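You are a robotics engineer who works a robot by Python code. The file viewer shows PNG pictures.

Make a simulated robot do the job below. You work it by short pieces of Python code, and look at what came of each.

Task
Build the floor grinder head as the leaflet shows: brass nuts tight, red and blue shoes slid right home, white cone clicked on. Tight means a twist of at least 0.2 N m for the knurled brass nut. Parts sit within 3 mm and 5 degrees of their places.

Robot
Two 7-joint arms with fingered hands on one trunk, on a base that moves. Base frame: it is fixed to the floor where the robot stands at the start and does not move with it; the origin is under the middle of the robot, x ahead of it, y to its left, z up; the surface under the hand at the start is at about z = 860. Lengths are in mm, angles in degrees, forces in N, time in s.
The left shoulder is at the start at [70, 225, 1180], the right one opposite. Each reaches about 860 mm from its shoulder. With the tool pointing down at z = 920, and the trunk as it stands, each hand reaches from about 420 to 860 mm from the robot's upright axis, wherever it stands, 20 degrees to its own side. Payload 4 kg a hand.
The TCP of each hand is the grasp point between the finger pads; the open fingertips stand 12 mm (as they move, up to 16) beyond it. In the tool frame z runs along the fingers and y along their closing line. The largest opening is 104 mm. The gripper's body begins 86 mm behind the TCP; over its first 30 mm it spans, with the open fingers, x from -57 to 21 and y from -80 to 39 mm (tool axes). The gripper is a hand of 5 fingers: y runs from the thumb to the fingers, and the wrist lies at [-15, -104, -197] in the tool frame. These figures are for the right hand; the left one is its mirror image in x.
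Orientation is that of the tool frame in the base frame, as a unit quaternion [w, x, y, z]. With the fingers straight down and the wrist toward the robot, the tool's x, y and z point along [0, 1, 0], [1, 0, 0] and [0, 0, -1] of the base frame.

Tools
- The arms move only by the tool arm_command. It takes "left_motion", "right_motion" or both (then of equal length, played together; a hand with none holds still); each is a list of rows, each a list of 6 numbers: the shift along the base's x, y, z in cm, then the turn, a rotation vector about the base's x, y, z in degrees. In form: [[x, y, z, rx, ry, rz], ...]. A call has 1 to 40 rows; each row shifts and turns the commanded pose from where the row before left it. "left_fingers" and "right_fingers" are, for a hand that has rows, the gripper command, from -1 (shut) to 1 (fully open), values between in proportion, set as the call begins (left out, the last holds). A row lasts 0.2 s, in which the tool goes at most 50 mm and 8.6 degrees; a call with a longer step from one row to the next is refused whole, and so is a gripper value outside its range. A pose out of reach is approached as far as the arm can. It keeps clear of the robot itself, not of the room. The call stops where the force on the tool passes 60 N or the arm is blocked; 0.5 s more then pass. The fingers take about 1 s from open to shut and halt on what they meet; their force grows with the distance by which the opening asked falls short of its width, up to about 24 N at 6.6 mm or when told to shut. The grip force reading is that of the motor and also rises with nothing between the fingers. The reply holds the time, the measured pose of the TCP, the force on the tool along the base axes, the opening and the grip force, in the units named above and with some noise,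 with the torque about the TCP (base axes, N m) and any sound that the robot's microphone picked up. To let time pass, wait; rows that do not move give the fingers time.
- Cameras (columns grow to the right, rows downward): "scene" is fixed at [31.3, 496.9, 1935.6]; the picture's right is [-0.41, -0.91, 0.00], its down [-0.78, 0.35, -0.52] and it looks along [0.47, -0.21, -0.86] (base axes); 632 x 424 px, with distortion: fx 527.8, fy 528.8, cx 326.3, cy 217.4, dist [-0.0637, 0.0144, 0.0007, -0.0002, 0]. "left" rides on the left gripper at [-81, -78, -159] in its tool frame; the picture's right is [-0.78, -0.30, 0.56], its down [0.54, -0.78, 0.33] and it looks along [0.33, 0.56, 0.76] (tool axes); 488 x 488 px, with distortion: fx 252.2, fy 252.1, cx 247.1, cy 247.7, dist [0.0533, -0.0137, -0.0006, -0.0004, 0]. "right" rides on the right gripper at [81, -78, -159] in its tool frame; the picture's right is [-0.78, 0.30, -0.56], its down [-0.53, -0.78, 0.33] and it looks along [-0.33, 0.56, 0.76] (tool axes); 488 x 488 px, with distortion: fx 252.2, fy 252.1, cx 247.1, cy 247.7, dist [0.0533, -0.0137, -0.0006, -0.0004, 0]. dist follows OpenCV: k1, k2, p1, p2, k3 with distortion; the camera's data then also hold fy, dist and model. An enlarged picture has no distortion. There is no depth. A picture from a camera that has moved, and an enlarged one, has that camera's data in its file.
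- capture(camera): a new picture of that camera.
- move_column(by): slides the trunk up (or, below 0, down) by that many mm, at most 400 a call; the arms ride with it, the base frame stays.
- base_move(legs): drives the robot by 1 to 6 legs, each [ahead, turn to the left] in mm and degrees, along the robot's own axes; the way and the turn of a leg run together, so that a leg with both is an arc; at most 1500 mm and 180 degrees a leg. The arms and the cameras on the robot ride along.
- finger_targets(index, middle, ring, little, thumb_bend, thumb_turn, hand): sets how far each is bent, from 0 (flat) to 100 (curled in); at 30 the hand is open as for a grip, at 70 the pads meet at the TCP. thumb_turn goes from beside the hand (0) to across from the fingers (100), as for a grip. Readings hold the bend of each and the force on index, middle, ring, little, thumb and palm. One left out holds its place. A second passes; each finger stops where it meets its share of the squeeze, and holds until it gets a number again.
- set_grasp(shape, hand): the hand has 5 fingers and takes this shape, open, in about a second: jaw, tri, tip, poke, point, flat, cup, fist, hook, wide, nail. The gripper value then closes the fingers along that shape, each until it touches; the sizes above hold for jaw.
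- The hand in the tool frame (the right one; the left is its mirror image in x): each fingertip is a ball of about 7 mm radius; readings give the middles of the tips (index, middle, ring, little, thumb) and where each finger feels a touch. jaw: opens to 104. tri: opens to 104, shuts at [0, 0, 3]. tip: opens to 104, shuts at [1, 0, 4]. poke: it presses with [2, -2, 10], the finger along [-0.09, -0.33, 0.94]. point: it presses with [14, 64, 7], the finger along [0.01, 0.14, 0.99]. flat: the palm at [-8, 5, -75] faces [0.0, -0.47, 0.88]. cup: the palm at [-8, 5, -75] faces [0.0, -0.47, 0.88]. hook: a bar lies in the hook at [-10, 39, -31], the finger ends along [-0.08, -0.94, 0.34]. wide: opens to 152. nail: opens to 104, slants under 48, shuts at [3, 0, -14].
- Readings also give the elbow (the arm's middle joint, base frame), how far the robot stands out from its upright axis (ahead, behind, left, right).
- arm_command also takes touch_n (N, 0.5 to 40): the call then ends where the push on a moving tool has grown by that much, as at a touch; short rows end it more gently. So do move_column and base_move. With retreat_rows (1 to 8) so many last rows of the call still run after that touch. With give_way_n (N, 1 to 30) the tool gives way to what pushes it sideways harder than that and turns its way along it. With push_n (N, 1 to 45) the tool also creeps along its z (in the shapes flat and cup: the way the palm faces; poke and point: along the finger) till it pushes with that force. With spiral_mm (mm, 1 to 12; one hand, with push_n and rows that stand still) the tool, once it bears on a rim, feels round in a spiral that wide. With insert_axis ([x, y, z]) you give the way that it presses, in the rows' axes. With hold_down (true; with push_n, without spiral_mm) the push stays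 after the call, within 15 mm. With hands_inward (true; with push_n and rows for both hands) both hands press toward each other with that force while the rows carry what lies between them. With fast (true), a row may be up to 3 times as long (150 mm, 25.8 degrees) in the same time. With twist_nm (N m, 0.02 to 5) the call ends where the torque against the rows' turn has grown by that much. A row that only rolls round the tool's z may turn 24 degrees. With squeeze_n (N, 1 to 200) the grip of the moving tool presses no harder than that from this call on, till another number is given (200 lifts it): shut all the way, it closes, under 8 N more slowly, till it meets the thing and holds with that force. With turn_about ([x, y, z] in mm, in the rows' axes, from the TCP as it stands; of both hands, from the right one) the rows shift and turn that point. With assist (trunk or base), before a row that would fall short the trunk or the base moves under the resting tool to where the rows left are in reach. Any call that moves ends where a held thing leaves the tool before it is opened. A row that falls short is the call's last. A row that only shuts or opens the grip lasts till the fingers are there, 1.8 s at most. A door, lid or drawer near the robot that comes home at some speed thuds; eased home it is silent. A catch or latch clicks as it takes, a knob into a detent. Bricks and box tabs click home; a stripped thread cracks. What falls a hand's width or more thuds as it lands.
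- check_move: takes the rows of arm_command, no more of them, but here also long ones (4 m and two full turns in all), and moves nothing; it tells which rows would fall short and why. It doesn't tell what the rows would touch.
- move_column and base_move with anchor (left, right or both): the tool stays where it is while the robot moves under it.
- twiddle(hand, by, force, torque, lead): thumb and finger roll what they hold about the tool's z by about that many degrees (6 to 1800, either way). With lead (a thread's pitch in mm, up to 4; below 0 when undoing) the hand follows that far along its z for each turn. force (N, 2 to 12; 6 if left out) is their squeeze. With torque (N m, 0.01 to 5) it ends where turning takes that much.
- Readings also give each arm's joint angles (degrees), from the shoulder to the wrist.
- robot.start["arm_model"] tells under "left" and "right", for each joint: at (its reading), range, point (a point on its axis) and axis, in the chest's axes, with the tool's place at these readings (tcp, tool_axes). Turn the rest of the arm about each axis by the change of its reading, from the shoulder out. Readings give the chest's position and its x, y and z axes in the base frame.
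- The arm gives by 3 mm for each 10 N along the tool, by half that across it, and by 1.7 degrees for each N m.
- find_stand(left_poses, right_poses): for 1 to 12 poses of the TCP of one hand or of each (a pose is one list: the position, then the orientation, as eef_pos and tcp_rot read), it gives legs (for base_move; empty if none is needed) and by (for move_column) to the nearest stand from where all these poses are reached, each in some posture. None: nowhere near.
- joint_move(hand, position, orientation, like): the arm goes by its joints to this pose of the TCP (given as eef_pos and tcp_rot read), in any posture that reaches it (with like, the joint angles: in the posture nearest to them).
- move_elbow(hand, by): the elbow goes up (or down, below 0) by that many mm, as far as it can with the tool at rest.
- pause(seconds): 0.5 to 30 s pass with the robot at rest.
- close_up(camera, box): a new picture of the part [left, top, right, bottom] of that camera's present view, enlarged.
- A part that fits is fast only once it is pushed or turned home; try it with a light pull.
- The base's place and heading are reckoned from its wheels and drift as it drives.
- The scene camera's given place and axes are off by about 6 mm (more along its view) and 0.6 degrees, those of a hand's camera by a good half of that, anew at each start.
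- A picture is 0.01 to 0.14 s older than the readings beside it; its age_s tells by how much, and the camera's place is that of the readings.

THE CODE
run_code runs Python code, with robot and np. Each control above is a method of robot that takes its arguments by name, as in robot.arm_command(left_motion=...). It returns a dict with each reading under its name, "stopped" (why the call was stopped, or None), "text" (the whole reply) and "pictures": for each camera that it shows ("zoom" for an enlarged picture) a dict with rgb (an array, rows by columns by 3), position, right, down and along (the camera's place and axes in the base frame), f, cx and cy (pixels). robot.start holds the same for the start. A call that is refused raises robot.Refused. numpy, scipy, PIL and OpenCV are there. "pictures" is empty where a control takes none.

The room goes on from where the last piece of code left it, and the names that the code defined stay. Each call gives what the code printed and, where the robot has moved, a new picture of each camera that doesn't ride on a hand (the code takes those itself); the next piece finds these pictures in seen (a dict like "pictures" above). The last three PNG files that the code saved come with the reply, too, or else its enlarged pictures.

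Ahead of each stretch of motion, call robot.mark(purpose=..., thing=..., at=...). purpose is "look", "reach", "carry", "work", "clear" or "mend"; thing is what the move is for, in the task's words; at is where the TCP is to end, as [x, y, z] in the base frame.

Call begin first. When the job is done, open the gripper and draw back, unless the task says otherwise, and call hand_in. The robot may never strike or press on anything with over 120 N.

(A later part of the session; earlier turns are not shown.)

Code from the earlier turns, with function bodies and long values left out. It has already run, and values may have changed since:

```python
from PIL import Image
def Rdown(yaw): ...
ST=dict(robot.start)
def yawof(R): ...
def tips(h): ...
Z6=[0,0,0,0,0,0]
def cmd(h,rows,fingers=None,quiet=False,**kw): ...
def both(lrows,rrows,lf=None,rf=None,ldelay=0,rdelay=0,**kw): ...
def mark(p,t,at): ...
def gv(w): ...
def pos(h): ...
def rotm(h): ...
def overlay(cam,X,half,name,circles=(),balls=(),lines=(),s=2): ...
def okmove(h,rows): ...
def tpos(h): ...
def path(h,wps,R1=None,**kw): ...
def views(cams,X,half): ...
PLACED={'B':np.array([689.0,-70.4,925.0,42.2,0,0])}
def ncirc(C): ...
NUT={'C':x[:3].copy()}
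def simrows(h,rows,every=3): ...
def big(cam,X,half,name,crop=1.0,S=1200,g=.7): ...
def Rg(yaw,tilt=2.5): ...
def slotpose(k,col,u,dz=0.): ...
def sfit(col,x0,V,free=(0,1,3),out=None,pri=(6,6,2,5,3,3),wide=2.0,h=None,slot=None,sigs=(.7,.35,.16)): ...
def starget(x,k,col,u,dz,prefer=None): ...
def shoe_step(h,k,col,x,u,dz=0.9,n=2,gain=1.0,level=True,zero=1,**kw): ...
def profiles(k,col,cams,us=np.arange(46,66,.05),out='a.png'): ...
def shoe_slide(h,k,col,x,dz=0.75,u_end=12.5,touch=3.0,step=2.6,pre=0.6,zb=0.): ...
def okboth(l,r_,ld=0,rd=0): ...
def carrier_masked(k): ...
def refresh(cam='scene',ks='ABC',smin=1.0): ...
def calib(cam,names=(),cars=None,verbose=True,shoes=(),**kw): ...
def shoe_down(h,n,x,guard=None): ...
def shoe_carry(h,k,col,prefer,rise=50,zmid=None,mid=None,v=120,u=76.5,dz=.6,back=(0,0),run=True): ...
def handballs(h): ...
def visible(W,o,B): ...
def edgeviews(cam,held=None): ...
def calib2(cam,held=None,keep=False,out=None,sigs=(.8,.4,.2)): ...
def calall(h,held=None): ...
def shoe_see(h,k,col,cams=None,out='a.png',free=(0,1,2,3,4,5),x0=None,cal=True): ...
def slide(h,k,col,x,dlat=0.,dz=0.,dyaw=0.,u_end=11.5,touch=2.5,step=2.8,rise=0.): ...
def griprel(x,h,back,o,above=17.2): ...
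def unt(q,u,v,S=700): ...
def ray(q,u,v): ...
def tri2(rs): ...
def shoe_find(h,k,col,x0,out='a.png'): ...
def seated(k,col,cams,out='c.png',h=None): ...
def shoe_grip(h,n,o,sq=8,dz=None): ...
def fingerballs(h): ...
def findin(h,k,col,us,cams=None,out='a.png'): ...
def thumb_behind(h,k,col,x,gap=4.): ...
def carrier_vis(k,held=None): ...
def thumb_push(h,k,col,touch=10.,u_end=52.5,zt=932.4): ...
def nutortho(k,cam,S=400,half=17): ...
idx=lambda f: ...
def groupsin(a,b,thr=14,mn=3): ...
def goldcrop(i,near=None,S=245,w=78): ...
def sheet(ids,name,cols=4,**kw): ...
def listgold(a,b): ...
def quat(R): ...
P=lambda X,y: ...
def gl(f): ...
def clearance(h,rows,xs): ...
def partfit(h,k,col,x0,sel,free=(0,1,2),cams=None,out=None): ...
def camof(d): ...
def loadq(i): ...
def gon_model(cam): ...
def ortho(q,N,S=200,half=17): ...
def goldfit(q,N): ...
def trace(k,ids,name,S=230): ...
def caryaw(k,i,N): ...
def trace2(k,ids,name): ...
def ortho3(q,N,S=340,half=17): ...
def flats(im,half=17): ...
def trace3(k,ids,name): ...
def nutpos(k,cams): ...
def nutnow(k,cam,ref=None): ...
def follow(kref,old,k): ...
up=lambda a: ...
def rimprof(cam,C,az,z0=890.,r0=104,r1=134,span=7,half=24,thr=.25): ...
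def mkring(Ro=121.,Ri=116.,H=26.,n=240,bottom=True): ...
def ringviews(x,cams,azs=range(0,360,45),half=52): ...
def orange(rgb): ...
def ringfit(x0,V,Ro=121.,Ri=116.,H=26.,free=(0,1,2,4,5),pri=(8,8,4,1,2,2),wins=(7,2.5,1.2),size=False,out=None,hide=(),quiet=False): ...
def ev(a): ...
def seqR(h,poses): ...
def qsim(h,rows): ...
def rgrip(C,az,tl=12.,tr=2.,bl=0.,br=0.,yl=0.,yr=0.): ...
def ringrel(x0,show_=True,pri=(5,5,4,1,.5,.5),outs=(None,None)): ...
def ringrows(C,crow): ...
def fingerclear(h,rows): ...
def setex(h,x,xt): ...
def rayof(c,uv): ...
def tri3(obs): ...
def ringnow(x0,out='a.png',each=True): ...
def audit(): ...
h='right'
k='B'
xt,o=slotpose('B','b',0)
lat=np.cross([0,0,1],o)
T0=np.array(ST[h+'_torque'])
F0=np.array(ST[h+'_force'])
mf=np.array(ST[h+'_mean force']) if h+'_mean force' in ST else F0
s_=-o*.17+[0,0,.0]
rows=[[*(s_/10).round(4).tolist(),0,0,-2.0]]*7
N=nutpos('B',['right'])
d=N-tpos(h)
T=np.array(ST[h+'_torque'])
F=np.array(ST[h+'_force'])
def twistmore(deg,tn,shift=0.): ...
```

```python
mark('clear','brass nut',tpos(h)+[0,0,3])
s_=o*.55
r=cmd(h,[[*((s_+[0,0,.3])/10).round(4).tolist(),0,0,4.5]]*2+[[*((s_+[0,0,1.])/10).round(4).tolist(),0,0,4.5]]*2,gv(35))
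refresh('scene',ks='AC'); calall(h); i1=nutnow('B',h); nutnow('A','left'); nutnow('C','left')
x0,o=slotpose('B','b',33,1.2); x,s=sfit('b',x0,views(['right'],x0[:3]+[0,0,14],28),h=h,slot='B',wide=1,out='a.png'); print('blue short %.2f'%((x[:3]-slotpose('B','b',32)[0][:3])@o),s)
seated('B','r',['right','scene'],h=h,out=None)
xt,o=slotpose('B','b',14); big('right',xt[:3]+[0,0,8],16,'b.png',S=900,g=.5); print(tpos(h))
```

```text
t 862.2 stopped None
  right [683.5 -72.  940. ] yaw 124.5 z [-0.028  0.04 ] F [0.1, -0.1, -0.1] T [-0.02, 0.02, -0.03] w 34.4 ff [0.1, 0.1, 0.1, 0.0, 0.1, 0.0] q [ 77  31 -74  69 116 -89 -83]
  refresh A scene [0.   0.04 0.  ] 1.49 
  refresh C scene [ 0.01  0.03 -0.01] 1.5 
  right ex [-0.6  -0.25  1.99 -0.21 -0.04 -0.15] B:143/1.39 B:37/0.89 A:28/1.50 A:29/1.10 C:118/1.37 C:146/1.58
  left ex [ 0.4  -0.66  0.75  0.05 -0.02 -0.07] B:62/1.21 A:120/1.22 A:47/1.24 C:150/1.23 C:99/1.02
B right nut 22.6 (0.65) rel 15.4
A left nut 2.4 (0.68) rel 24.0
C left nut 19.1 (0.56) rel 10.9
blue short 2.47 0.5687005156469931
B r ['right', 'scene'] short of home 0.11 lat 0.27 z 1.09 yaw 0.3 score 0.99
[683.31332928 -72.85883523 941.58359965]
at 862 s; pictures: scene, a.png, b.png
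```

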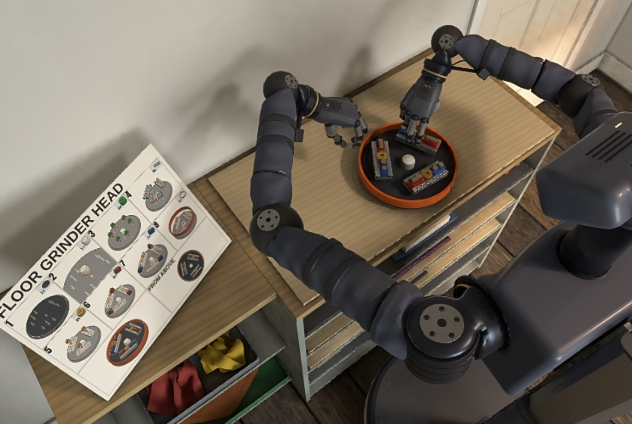

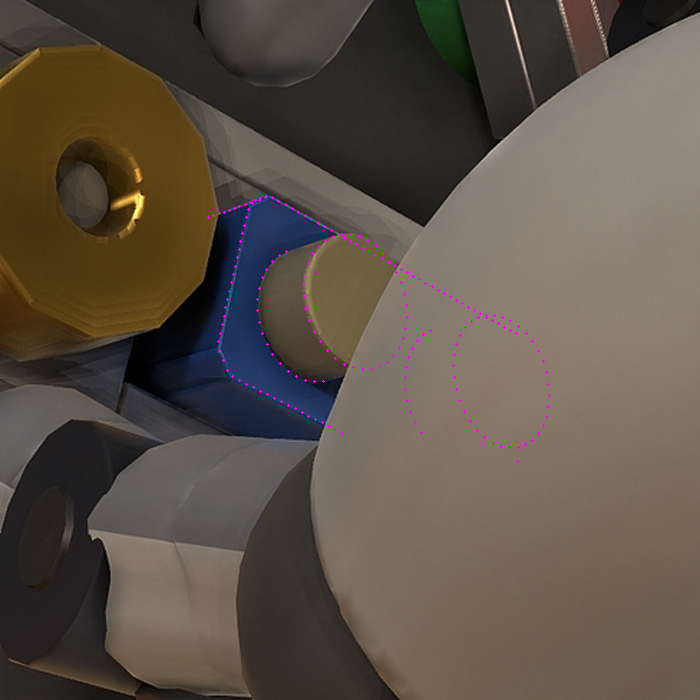

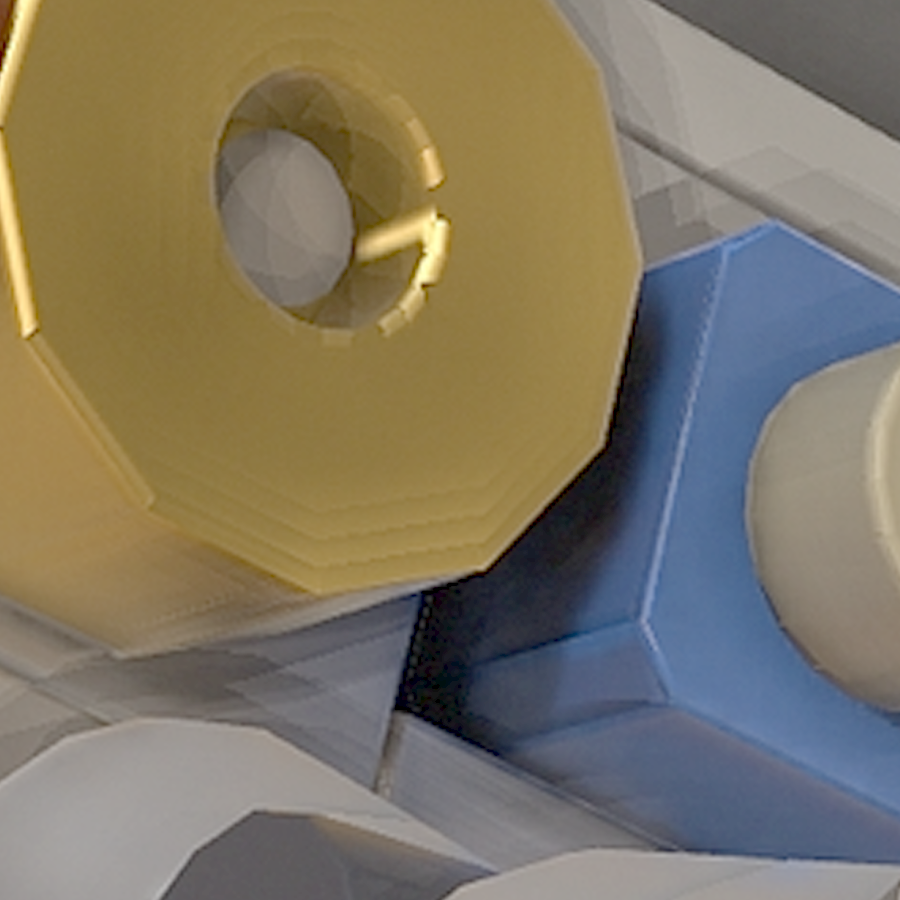

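```python
xs,o=slotpose('B','b',34.5); yw=PLACED['B'][3]+90; X=np.array([*xs[:2],943.6])+np.array([*Rdown(yw)[:2,1],0])*.6; p=tpos(h)
mark('mend','blue shoe',X)
rows=path(h,[p+(X-p)*.3+[0,0,2.5],X],Rg(yw),v=38); okmove(h,rows)
r=cmd(h,rows+[Z6],gv(28))
calall(h)
x0,_=slotpose('B','b',34.5,1.2); x,s=sfit('b',x0,views(['right'],x0[:3]+[0,0,14],28),h=h,slot='B',wide=1,out='a.png')
print('u %.2f'%((x[:3]-slotpose('B','b',0)[0][:3])@o-18),'shoe from TCP',(Rdown(yawof(rotm(h))).T@(x[:3]-tpos(h))).round(1),tpos(h))
```

```text
t 863.7 stopped None
  right [710.8 -51.6 942.3] yaw 127.4 z [-0.024  0.034] F [0.9, 0.1, 0.6] T [-0.02, -0.03, -0.02] w 27.9 ff [0.0, 0.0, 0.0, 0.0, 0.0, 0.0] q [ 79  23 -74  56 115 -93 -89]
  right ex [-0.41 -1.09  1.1  -0.08  0.21 -0.15] B:123/1.60 B:86/1.32 A:74/1.35 C:100/1.30 C:147/1.60
  left ex [ 0.41 -0.58  0.71  0.03 -0.03 -0.08] B:79/1.35 A:120/1.19 A:48/1.24 C:150/1.22 C:99/1.03
u 16.29 shoe from TCP [-0.3 -0.3 24.9] [710.12143323 -52.93384742 943.19143875]
at 864 s; pictures: scene, a.png
```

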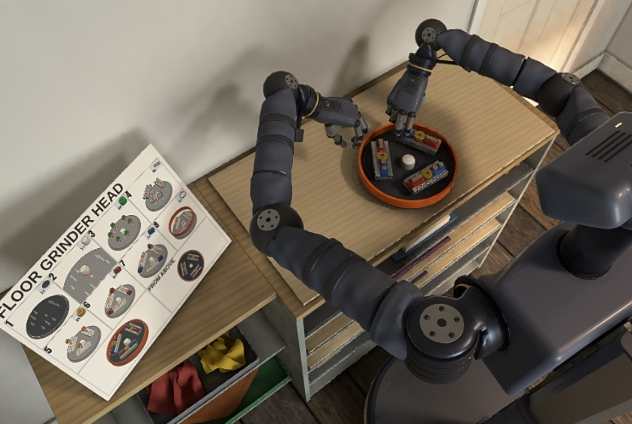

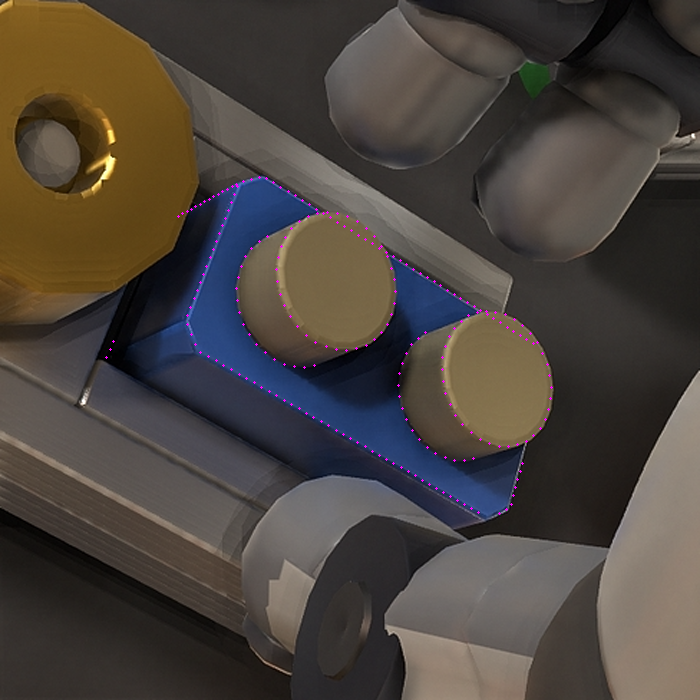

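```python
r=cmd(h,[Z6]*5,-1,squeeze_n=5)
if ST[h+'_finger forces'][4]<2.5: r=cmd(h,[Z6]*3)
mark('mend','blue shoe',tpos(h)-o*2.4)
rows=[[*(-o*s/10).round(4).tolist(),0,0,0] for s in (.8,1.,.9,.7,.6,.5)]
r=cmd(h,rows,touch_n=3.)
mark('clear','blue shoe',tpos(h)+[0,0,3])
r=cmd(h,[Z6,[0,0,.05,0,0,0],[0,0,.1,0,0,0],[0,0,.15,0,0,0]],gv(30))
refresh('scene',ks='AC'); calall(h); nutnow('B',h); nutnow('A','left'); nutnow('C','left')
x0,_=slotpose('B','b',32,1.2); x,s=sfit('b',x0,views(['right'],x0[:3]+[0,0,14],28),h=h,slot='B',wide=1,out='a.png'); print('blue short %.2f'%((x[:3]-x0[:3])@o),s)
xt,o=slotpose('B','b',14); big('right',xt[:3]+[0,0,8],16,'b.png',S=900,g=.5);
```

```text
t 865.7 stopped None
  right [710.3 -50.6 943.8] yaw 127.3 z [-0.023  0.035] F [-1.9, 1.7, 2.6] T [0.02, 0.03, -0.03] w 6.6 ff [3.2, 2.7, 0.1, 0.1, 4.3, 0.0] q [ 79  23 -74  56 115 -93 -89]
  | left_mean force: [-0.02, -0.17, 0.15]
  | right_mean force: [-0.63, 0.72, 1.31]
  | right_touch: [[9.1, 3.4, 4.5], [-8.3, 5.2, 4.9], -, -, [-0.2, -8.0, 6.0]]
t 867.7 stopped stopped in row 6 (right hand): the force on the tool changed by as much as was asked; the commanded pose now lies on the row's line, as far along as the tool got
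  right [707.7 -51.3 944.8] yaw 127.4 z [-0.022  0.035] F [-0.8, 1.9, 3.4] T [0.0, -0.04, 0.01] w 5.9 ff [3.2, 2.8, 0.0, 0.1, 6.1, 0.0] q [ 79  24 -74  57 115 -93 -88]
  | right_touch: [[9.2, 3.9, 4.7], [-9.1, 4.8, 4.7], -, -, [-0.4, -7.9, 5.8]]
  | stopped in row 6 (right hand): the force on the tool changed by as much as was asked; the commanded pose now lies on the row's line, as far along as the tool got
t 869.6 stopped None
  right [709.3 -53.2 947.4] yaw 127.3 z [-0.023  0.034] F [0.5, 0.1, 0.5] T [-0.04, -0.01, -0.03] w 28.4 ff [0.0, 0.0, 0.0, 0.0, 0.0, 0.0] q [ 79  24 -74  58 115 -93 -88]
  refresh A scene [ 0.   -0.02  0.  ] 1.45 
  refresh C scene [ 0.   -0.02  0.01] 1.55 
  right ex [-1.54 -0.46 -1.73 -0.11  0.22 -0.09] B:123/1.56 B:85/1.34 A:75/1.34 A:29/0.71 C:100/1.28 C:148/1.60
  left ex [ 0.31 -0.69  0.68  0.04 -0.11 -0.08] B:79/1.34 A:120/1.19 A:48/1.24 C:150/1.22 C:99/1.06
B right nut 22.6 (0.75) rel 15.4
A left nut 2.3 (0.75) rel 23.8
C left nut 19.0 (0.57) rel 10.8
blue short 0.74 1.0451693716379864
at 870 s; pictures: scene, a.png, b.png
```

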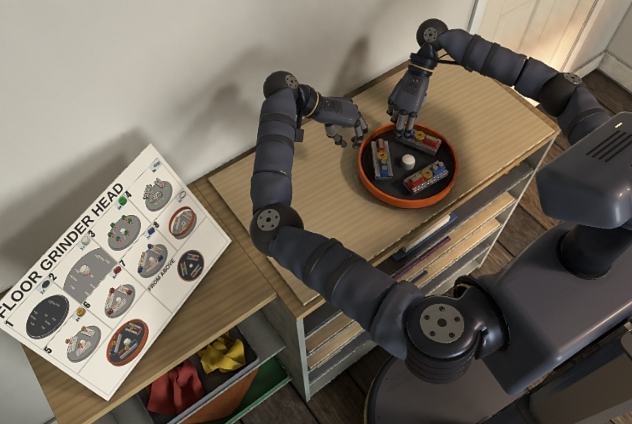

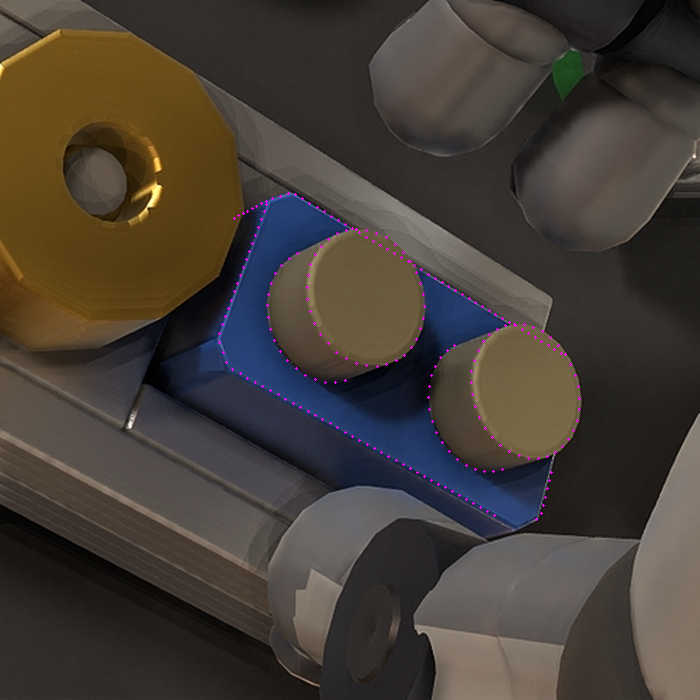

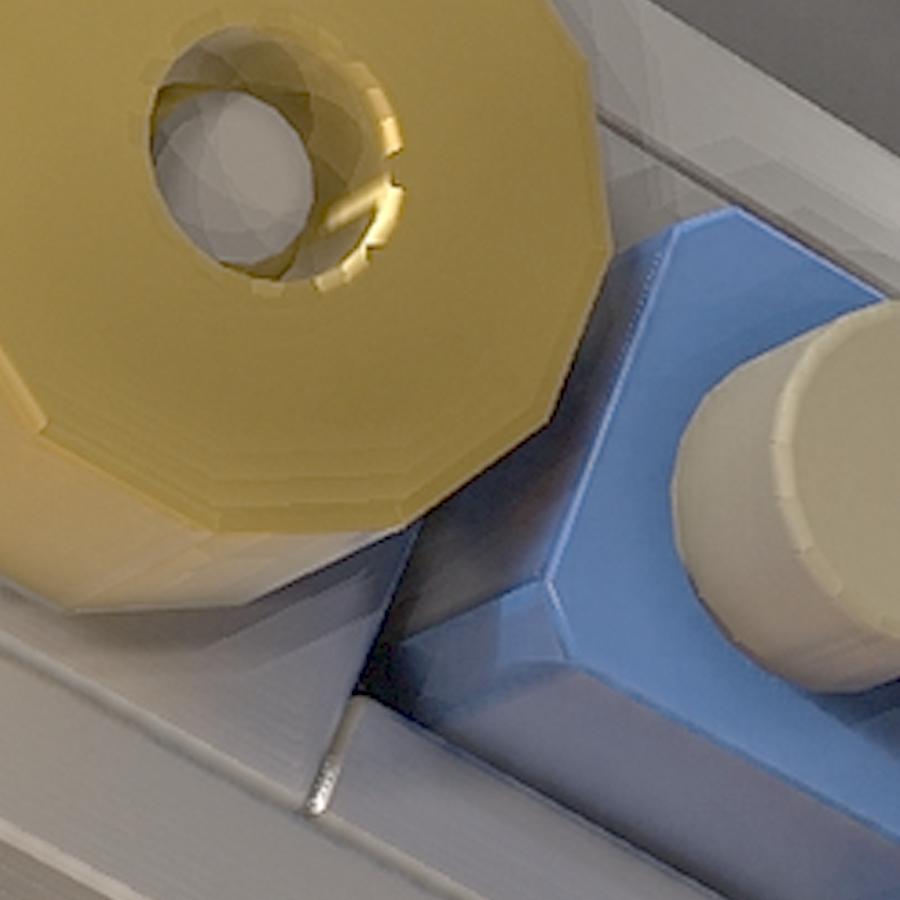

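```python
mark('mend','blue shoe',tpos(h)-o*1.5-[0,0,1.6])
r=cmd(h,[[*((o*.3-[0,0,.9])/10).round(4).tolist(),0,0,0]]*2+[Z6]*3,-1,squeeze_n=5)
if ST[h+'_finger forces'][4]<2.5: r=cmd(h,[Z6]*3)
rows=[[*(-o*s/10).round(4).tolist(),0,0,0] for s in (.8,1.,.9,.7)]
r=cmd(h,rows+[Z6],touch_n=6.)
mark('clear','blue shoe',tpos(h)+[0,0,3])
r=cmd(h,[Z6,[0,0,.05,0,0,0],[0,0,.1,0,0,0],[0,0,.15,0,0,0]],gv(32))
refresh('scene',ks='AC'); calall(h); nutnow('B',h); nutnow('A','left'); nutnow('C','left')
x0,_=slotpose('B','b',32,1.2); x,s=sfit('b',x0,views(['right'],x0[:3]+[0,0,14],28),h=h,slot='B',wide=1,out='a.png'); print('blue short %.2f'%((x[:3]-x0[:3])@o),s)
xt,o=slotpose('B','b',14); big('right',xt[:3]+[0,0,8],16,'b.png',S=900,g=.5);
```

```text
t 871.9 stopped None
  right [709.1 -52.4 946. ] yaw 127.4 z [-0.021  0.036] F [-0.3, 1.0, 2.0] T [0.04, -0.01, 0.01] w 4.8 ff [2.8, 3.7, 0.0, 0.1, 6.4, 0.0] q [ 79  24 -74  57 115 -93 -88]
  | left_mean force: [-0.05, -0.05, -0.18]
  | right_mean force: [-0.71, 0.88, 2.68]
  | right_touch: [[9.3, 3.9, 3.8], [-7.9, 4.4, 5.8], -, -, [-0.8, -6.1, 4.8]]
t 873.1 stopped None
  right [707.3 -53.3 945.3] yaw 127.3 z [-0.022  0.035] F [0.5, 2.6, 1.4] T [0.04, 0.02, -0.02] w 4.7 ff [2.9, 3.4, 0.0, 0.1, 5.8, 0.0] q [ 79  24 -74  58 115 -93 -88]
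  | right_touch: [[8.2, 4.2, 3.6], [-8.2, 4.9, 6.3], -, -, [0.1, -6.0, 5.0]]
t 875.2 stopped None
  right [706.7 -55.2 947.5] yaw 127.3 z [-0.023  0.035] F [-0.5, -0.5, -0.3] T [-0.01, 0.01, 0.01] w 32.6 ff [0.1, 0.0, 0.1, 0.0, 0.0, 0.0] q [ 79  25 -74  59 115 -93 -88]
  refresh A scene [ 0.01 -0.01 -0.01] 1.45 
  refresh C scene [-0.    0.01 -0.01] 1.54 
  right ex [-1.23 -0.55  0.91 -0.21  0.23 -0.09] B:122/1.54 B:80/1.44 A:68/1.36 A:37/0.81 C:117/1.28 C:148/1.60
  left ex [ 0.6  -0.68  0.81  0.02  0.03 -0.1 ] B:79/1.35 A:120/1.19 A:47/1.24 C:150/1.23 C:116/1.06
B right nut 22.6 (0.72) rel 15.4
A left nut 2.5 (0.71) rel 24.1
C left nut 19.0 (0.58) rel 10.7
blue short 0.21 1.0516218774491144
at 875 s; pictures: scene, a.png, b.png
```

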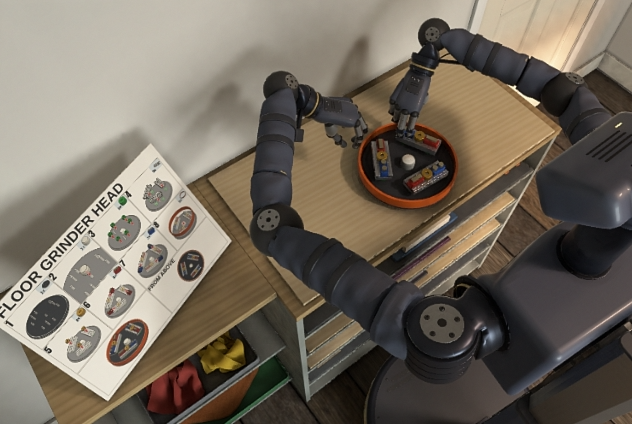

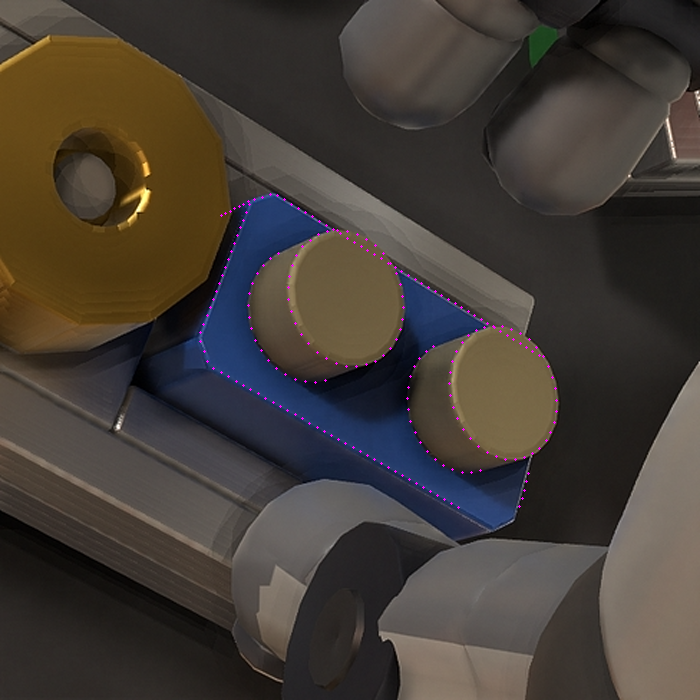

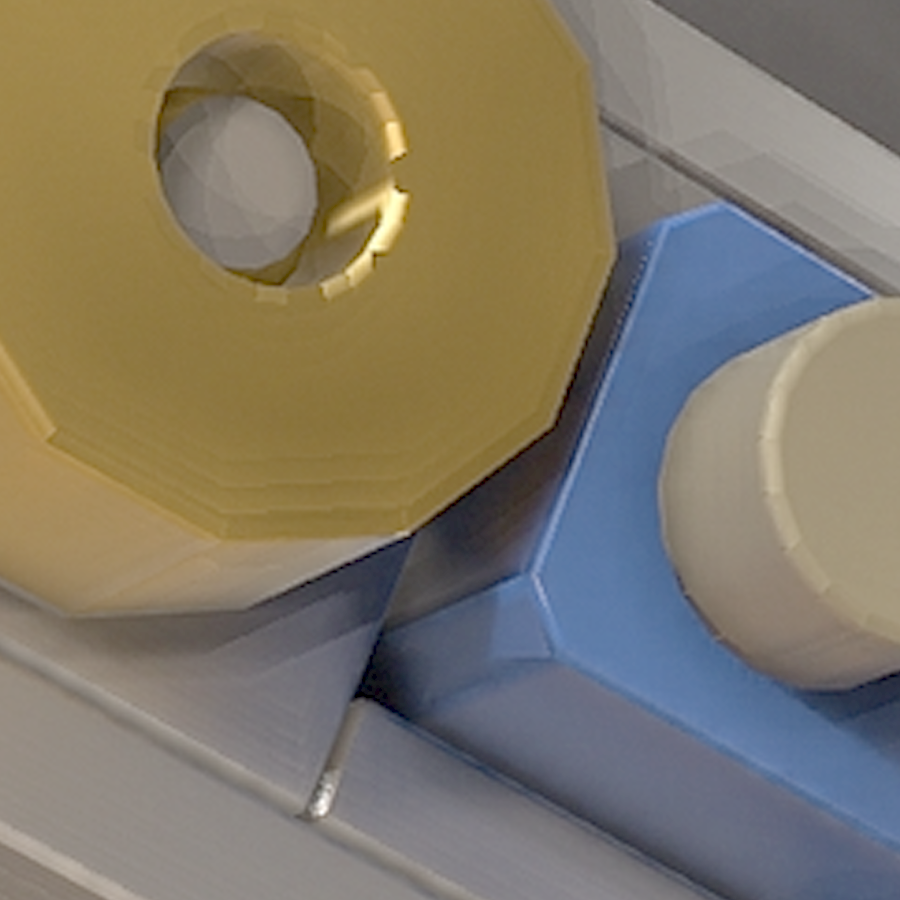

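```python
print(pos('left'),pos('right'))
print(NUT,PLACED)
```

```text
[696.2 115.6 988.5] [706.7 -55.2 947.5]
{'C': array([575.81301805, -31.33711765, 936.85      ]), 'A': array([666.1618276 ,  39.75634364, 936.85      ]), 'B': array([682.60949943, -73.05352235, 936.85      ])} {'B': array([682.96676528, -73.38556167, 924.87      ,  37.18479187,   0.        ,   0.        ]), 'A': array([666.38545311,  39.3241474 , 925.13853761, -21.59565611,   0.        ,   0.        ]), 'C': array([576.52144919, -31.47636895, 925.1       , -81.7726053 ,   0.        ,   0.        ])}
at 875 s; pictures: none, as the robot has not moved
```

```python
r=robot.capture(camera='scene'); Image.fromarray(r['pictures']['scene']['rgb']).save('s.png')
r=robot.capture(camera='right'); Image.fromarray(r['pictures']['right']['rgb']).save('r.png')
r=robot.capture(camera='left'); Image.fromarray(r['pictures']['left']['rgb']).save('l.png')
```

```text
at 875 s; pictures: s.png, r.png, l.png
```

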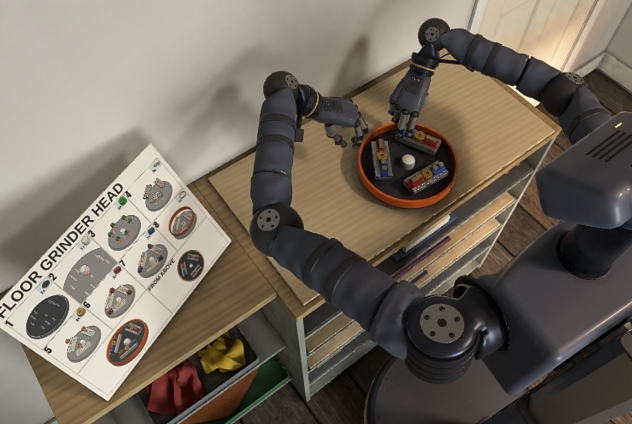

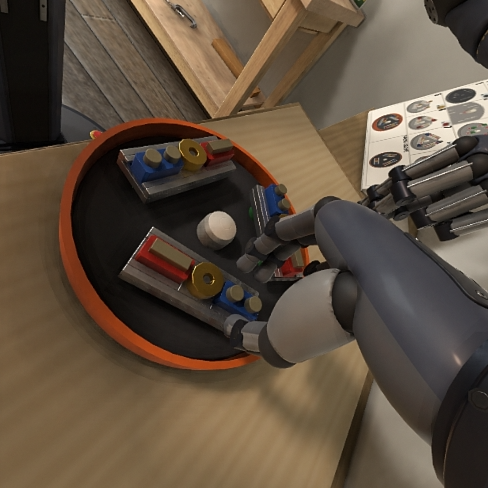

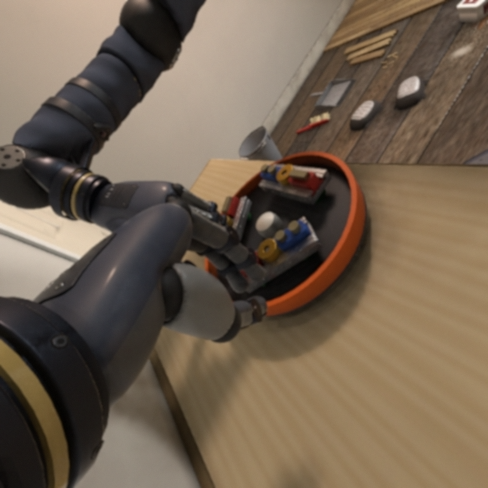

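```python
refresh('scene'); calall('right')
h='right'; k='A'
NUT[k]=nutpos(k,['scene','left']); print(NUT[k], PLACED[k])
nutnow('A','left'); 
try: nutnow('C','right'); nutnow('B','right')
except Exception as e: print(e)
yA=PLACED['A'][3]+90+11.5
p=tpos('right'); pl=tpos('left')
rr=path('right',[p+[0,0,20],np.array([*(p[:2]*.35+NUT[k][:2]*.65),975]),NUT[k]+[0,0,27],NUT[k]+[0,0,10]],Rg(yA),v=90,w=25,rfrac=(.15,.85))
lr=path('left',[[720,165,1010],[745,215,1025]],Rg(-85),v=110,w=25)
print(len(rr),len(lr)); fingerclear('right',rr); simrows('right',rr); simrows('left',lr); okboth(lr,rr,0,2)
print(ST['right_fingertips'], ST['right_elbow'] if 'right_elbow' in ST else list(ST))
```

```text
refresh A scene [-0.   -0.    0.01] 1.45 
  refresh B scene [-0.1  -0.    0.05] 1.26 
  refresh C scene [-0. -0.  0.] 1.54 
  right ex [-1.37 -0.71  0.49 -0.11  0.22 -0.06] B:122/1.58 B:80/1.41 A:68/1.31 A:37/0.79 C:117/1.32 C:148/1.65
  left ex [ 0.68 -0.71  0.76  0.02  0.04 -0.11] B:79/1.36 A:120/1.18 A:48/1.22 C:150/1.26 C:99/1.03
[666.26437175  39.53078477 936.85      ] [666.38337333  39.32007613 925.13853761 -21.59005771   0.           0.        ]
A left nut 2.4 (0.71) rel 24.0
C right nut 19.1 (0.75) rel 10.8
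B right nut 22.6 (0.72) rel 15.4
11 6
right 14Bstud 20Bstud 22Bstud 20Bstud 24Bstud 23Astud 22Astud 19Astud 17Astud 10Anut 5Anut
2 [ 80  27 -73  63 115 -91 -81] elbow [ 524. -318. 1131.]
5 [ 79  31 -75  81 108 -71 -50] elbow [ 515. -340. 1128.]
8 [ 81  32 -81  93  93 -57 -18] elbow [ 514. -346. 1133.]
10 [ 79  32 -81  93  92 -55 -18] elbow [ 512. -345. 1126.]
2 [ 84  28 -75  59 122 -84 -73] elbow [ 462.  399. 1153.]
5 [ 88  31 -77  56 118 -82 -65] elbow [ 454.  413. 1172.]
[[8.3, 22.7, 4.1], [-9.1, 23.6, 4.5], [-25.1, -6.8, -54.8], [-37.0, -8.1, -62.1], [0.8, -23.7, 2.7]] [529.3, -306.3, 1122.6]
at 875 s; pictures: scene, 5196_zoom.png, 5197_zoom.png, 5198_zoom.png
```

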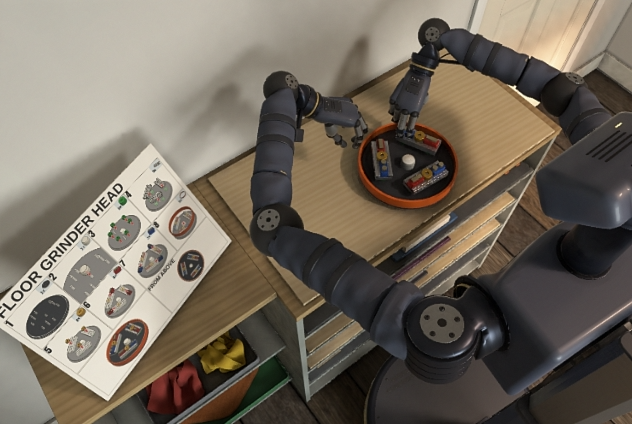

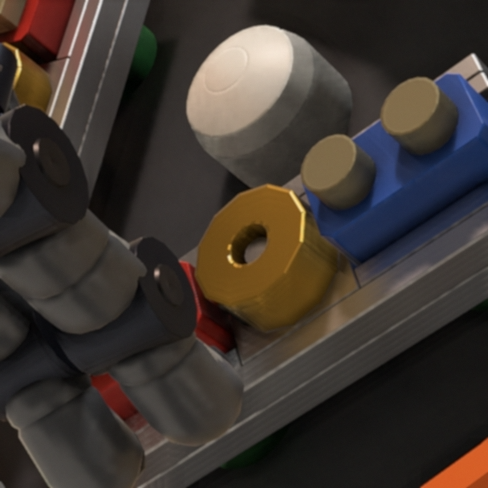

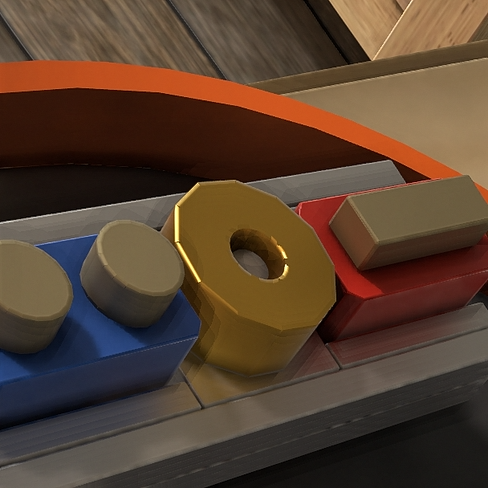

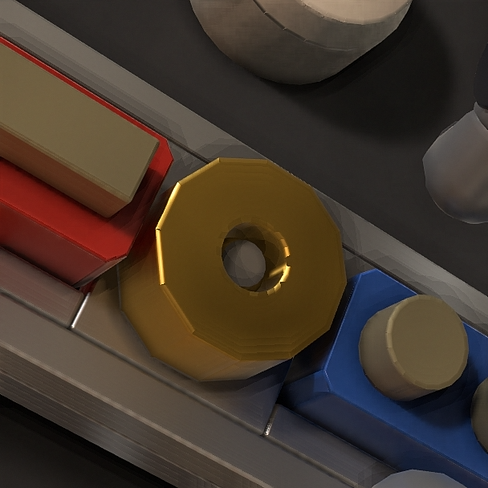

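```python
mark('reach','brass nut A (check tightness)',NUT[k]+[0,0,10])
both(lr,rr,lf=1.0,rf=gv(36),rdelay=2)
calall('right'); N=nutpos(k,['right']); print(N, 'tool', (rotm(h).T@(N-tpos(h))).round(1)); nutnow(k,'right')
overlay('right',N,35,'a.png',circles=ncirc(N))
xs,o=slotpose(k,'r',32); lat=np.cross([0,0,1],o)
print('o',o, 'tool x',rotm(h)[:,0])
print(((tips(h)-pos(h)+tpos(h)-N)@np.stack([o,lat,[0,0,1]],1))[[0,1,4]].round(1))
```

```text
t 878.2 stopped None
  left [ 745.9  216.3 1024.8] yaw -85.0 z [ 0.006 -0.043] F [0.2, -0.3, 0.5] T [0.01, -0.02, 0.03] w 102.3 ff [0.0, 0.0, 0.0, 0.0, 0.0, 0.1] q [ 89  31 -78  57 119 -81 -65]
  right [668.3  41.  946.5] yaw 79.9 z [0.003 0.039] F [0.3, 0.7, -0.5] T [-0.03, -0.01, 0.02] w 35.9 ff [0.1, 0.0, 0.1, 0.1, 0.1, 0.1] q [ 79  32 -80  92  92 -56 -18]
  right ex [-1.75 -1.12  0.85  0.06  0.09 -0.18] B:96/1.44 A:114/1.40 A:28/1.53 C:95/1.89 C:38/1.74
  left ex [-0.03 -0.55 -0.04 -0.08  0.09 -0.07] B:42/1.20 A:114/1.14 A:62/1.16 C:150/1.22 C:118/1.18
[666.40656345  40.21133145 936.85      ] tool [ 0.2  0.  10.4]
A right nut 2.4 (0.64) rel 24.0
o [ 0.92984035 -0.36796321  0.        ] tool x [-0.98442347  0.17576537  0.00411964]
[[-12.9  21.7   7.5]
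 [  3.8  25.5   7.5]
 [  5.5 -25.7   6.4]]
at 878 s; pictures: scene, a.png
```

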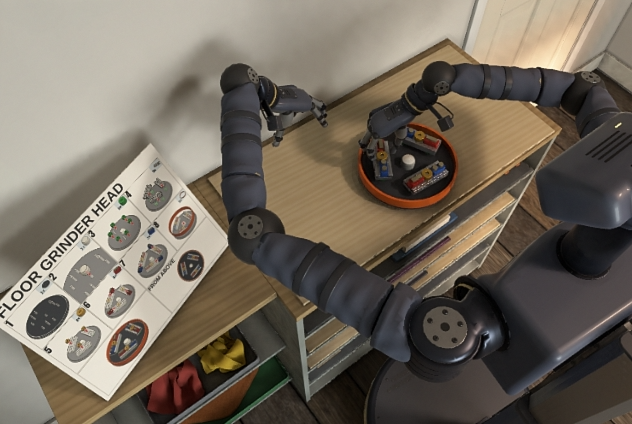

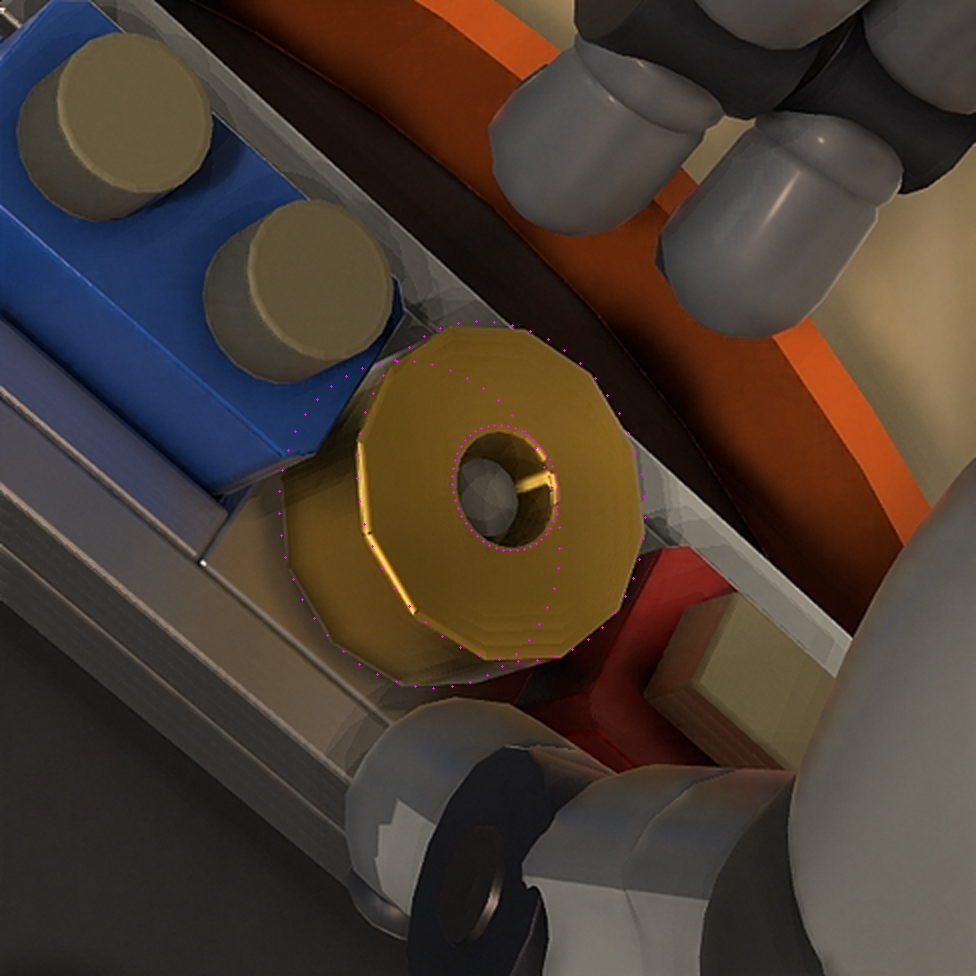

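```python
tgt=N+[0,0,2.4]; d=tgt-tpos(h); d[:2]*=.7; print(d)
mark('reach','brass nut A',tgt)
rows=[[*(d*f/10).round(4).tolist(),0,0,0] for f in (.3,.3,.25,.15)]
r=cmd(h,rows+[Z6]*2,touch_n=3)
calall(h); N=nutpos(k,[h]); print('tool',(rotm(h).T@(N-tpos(h))).round(1), tpos(h)); nutnow(k,h)
overlay(h,N,35,'a.png',circles=ncirc(N))
print(((tips(h)-pos(h)+tpos(h)-N)@np.stack([o,lat,[0,0,1]],1))[[0,1,4]].round(1))
```

```text
[-0.08230278  0.32480017 -8.02339881]
t 879.6 stopped None
  right [667.7  41.1 938.6] yaw 79.8 z [0.003 0.039] F [-0.7, -0.3, 0.8] T [0.01, -0.02, 0.0] w 35.9 ff [0.1, 0.0, 0.1, 0.0, 0.0, 0.0] q [ 78  31 -81  92  92 -56 -19]
  | left_mean force: [0.22, 0.01, 0.05]
  | right_mean force: [-0.21, -0.24, 0.04]
  right ex [-1.05 -0.17  0.36  0.03  0.12 -0.11] B:91/1.48 A:110/1.38 C:93/1.90 C:36/1.76
  left ex [-0.31 -0.74 -0.02 -0.09  0.06 -0.06] B:42/1.19 A:110/1.15 A:48/1.09 C:150/1.24 C:118/1.15
tool [-0.  -0.8  1.9] [666.45835206  40.83473591 938.80695523]
A right nut 2.4 (0.67) rel 24.0
[[-13.3  22.8  -1. ]
 [  3.4  26.6  -0.9]
 [  5.  -24.6  -2.1]]
at 880 s; pictures: scene, a.png
```

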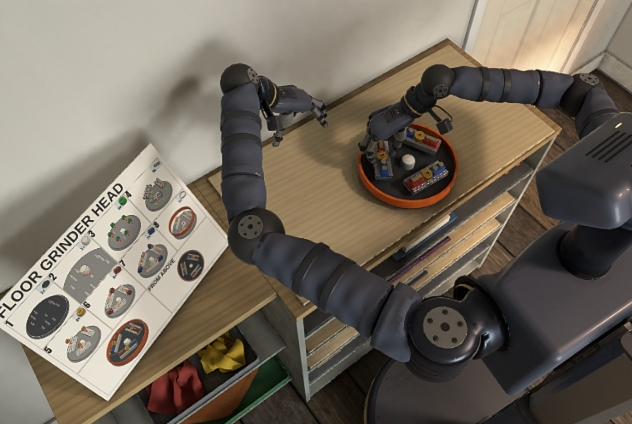

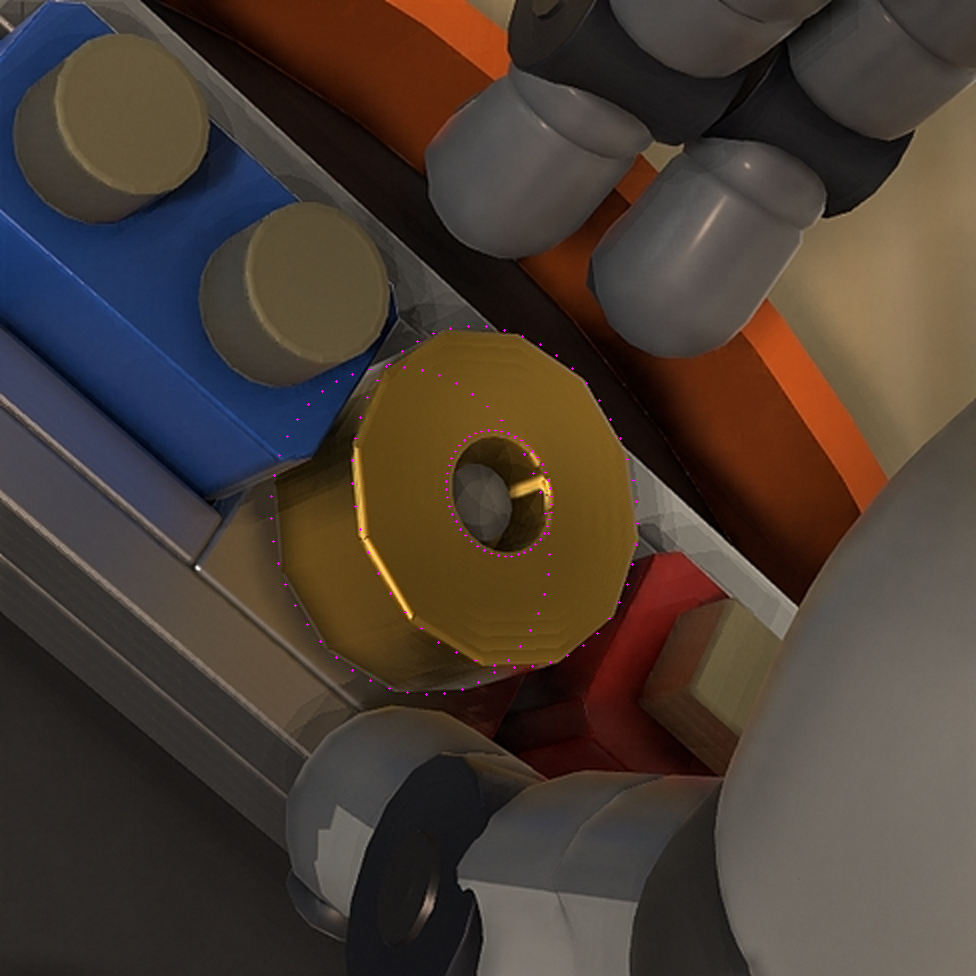

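```python
mark('work','brass nut A: tighten',tpos(h))
r=cmd(h,[Z6]*10,-1,squeeze_n=21)
calall(h); N=nutpos(k,[h]); print('tool',(rotm(h).T@(N-tpos(h))).round(1), tpos(h)); nutnow(k,h)
overlay(h,N,30,'a.png',circles=ncirc(N))
print(((tips(h)-pos(h)+tpos(h)-N)@np.stack([o,lat,[0,0,1]],1))[[0,1,4]].round(1))
```

```text
t 882.4 stopped None
  right [668.1  41.8 937.5] yaw 79.8 z [0.002 0.039] F [0.7, 2.6, 1.2] T [0.01, -0.02, 0.05] w 14.9 ff [12.1, 8.5, 0.1, 0.1, 17.8, 0.0] q [ 78  31 -81  92  92 -56 -19]
  | left_mean force: [0.05, 0.08, 0.09]
  | right_mean force: [0.21, 1.19, 0.13]
  | right_touch: [[6.9, 9.9, 3.7], [-6.1, 8.2, 2.4], -, -, [2.0, -13.8, 2.9]]
  right ex [-1.73 -0.53  1.29  0.11  0.01 -0.05] B:90/1.41 A:104/1.38 A:65/1.11 C:92/1.90 C:35/1.77
  left ex [ 0.56  0.23  0.28  0.06  0.09 -0.1 ] B:45/1.21 A:121/1.11 A:71/1.08 C:150/1.22 C:118/1.15
tool [-0.4 -1.   2. ] [666.40609003  41.48638529 938.90708352]
A right nut 1.9 (0.70) rel 23.5
[[-12.1  12.1  -1.2]
 [  5.5  14.8  -0.2]
 [  4.2 -17.2  -1.1]]
at 882 s; pictures: scene, a.png
```

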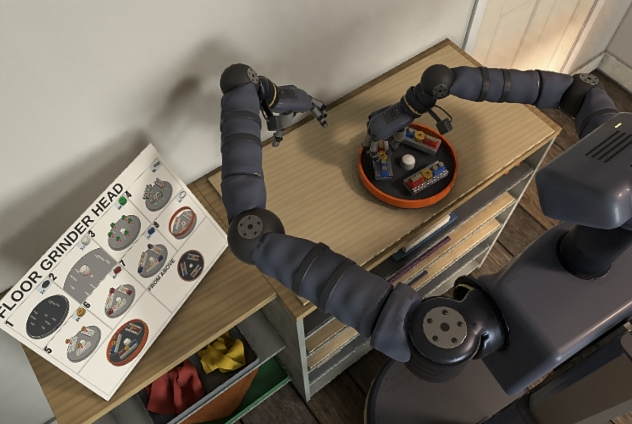

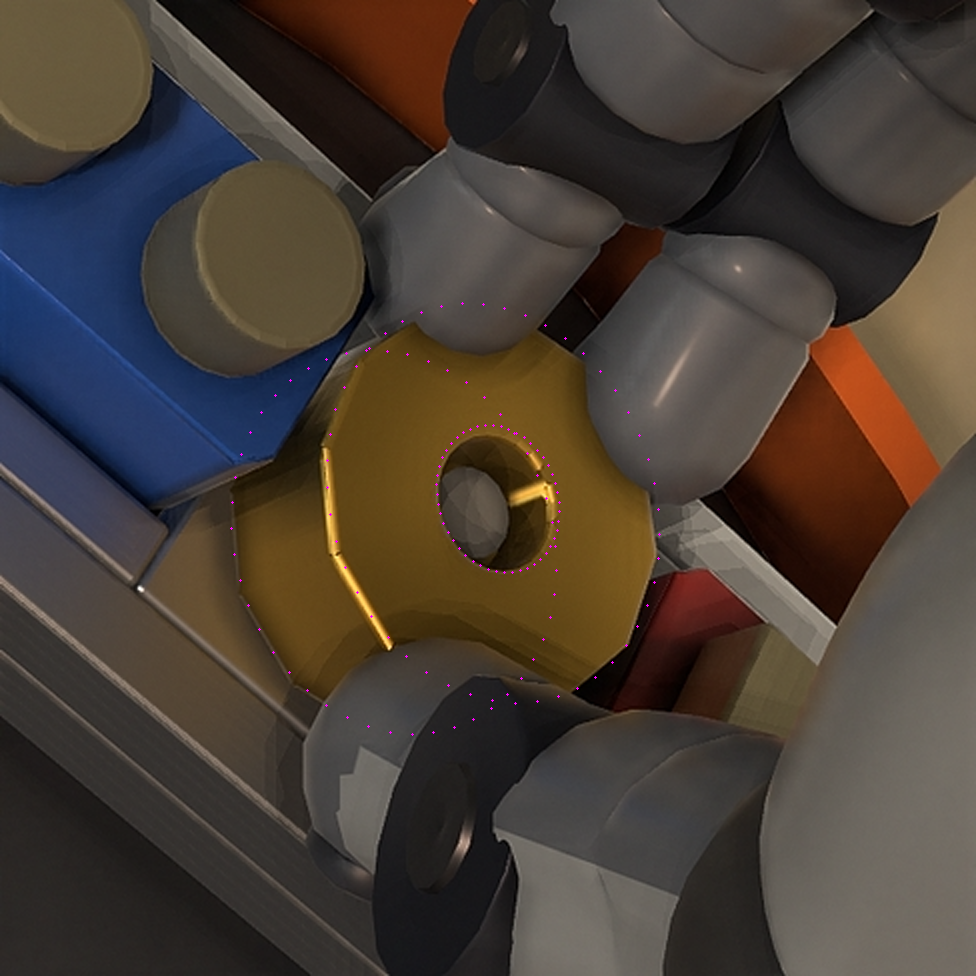

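```python
twistmore(22,.34,1.8)
```

```text
t 885.2 stopped None
  right [664.7  41.7 939.5] yaw 58.2 z [0.023 0.032] F [1.4, 1.6, 0.7] T [0.0, -0.02, 0.23] w 13.8 ff [10.2, 12.1, 0.0, 0.0, 18.3, 0.0] q [ 80  33 -85 102  70 -54  19]
  | right_touch: [[6.4, 6.9, 3.3], [-8.4, 9.9, 4.1], -, -, [-0.5, -13.5, 3.3]]
  right ex [-0.24  1.   -0.75  0.16  0.08  0.07] B:73/1.45 A:138/1.34 C:87/1.99
  left ex [ 0.81 -0.19  0.52  0.11  0.13 -0.12] A:119/1.13 A:71/1.03 C:150/1.22 C:118/1.17
tool [-3.8 -2.1  1.7] Tz about the nut 0.221
A right nut 1.3 (0.69) rel 22.9
[[-10.6  14.   -0.4]
 [  7.2  14.4  -1.5]
 [ -7.  -16.1  -0.3]]
at 885 s; pictures: scene, a.png
```

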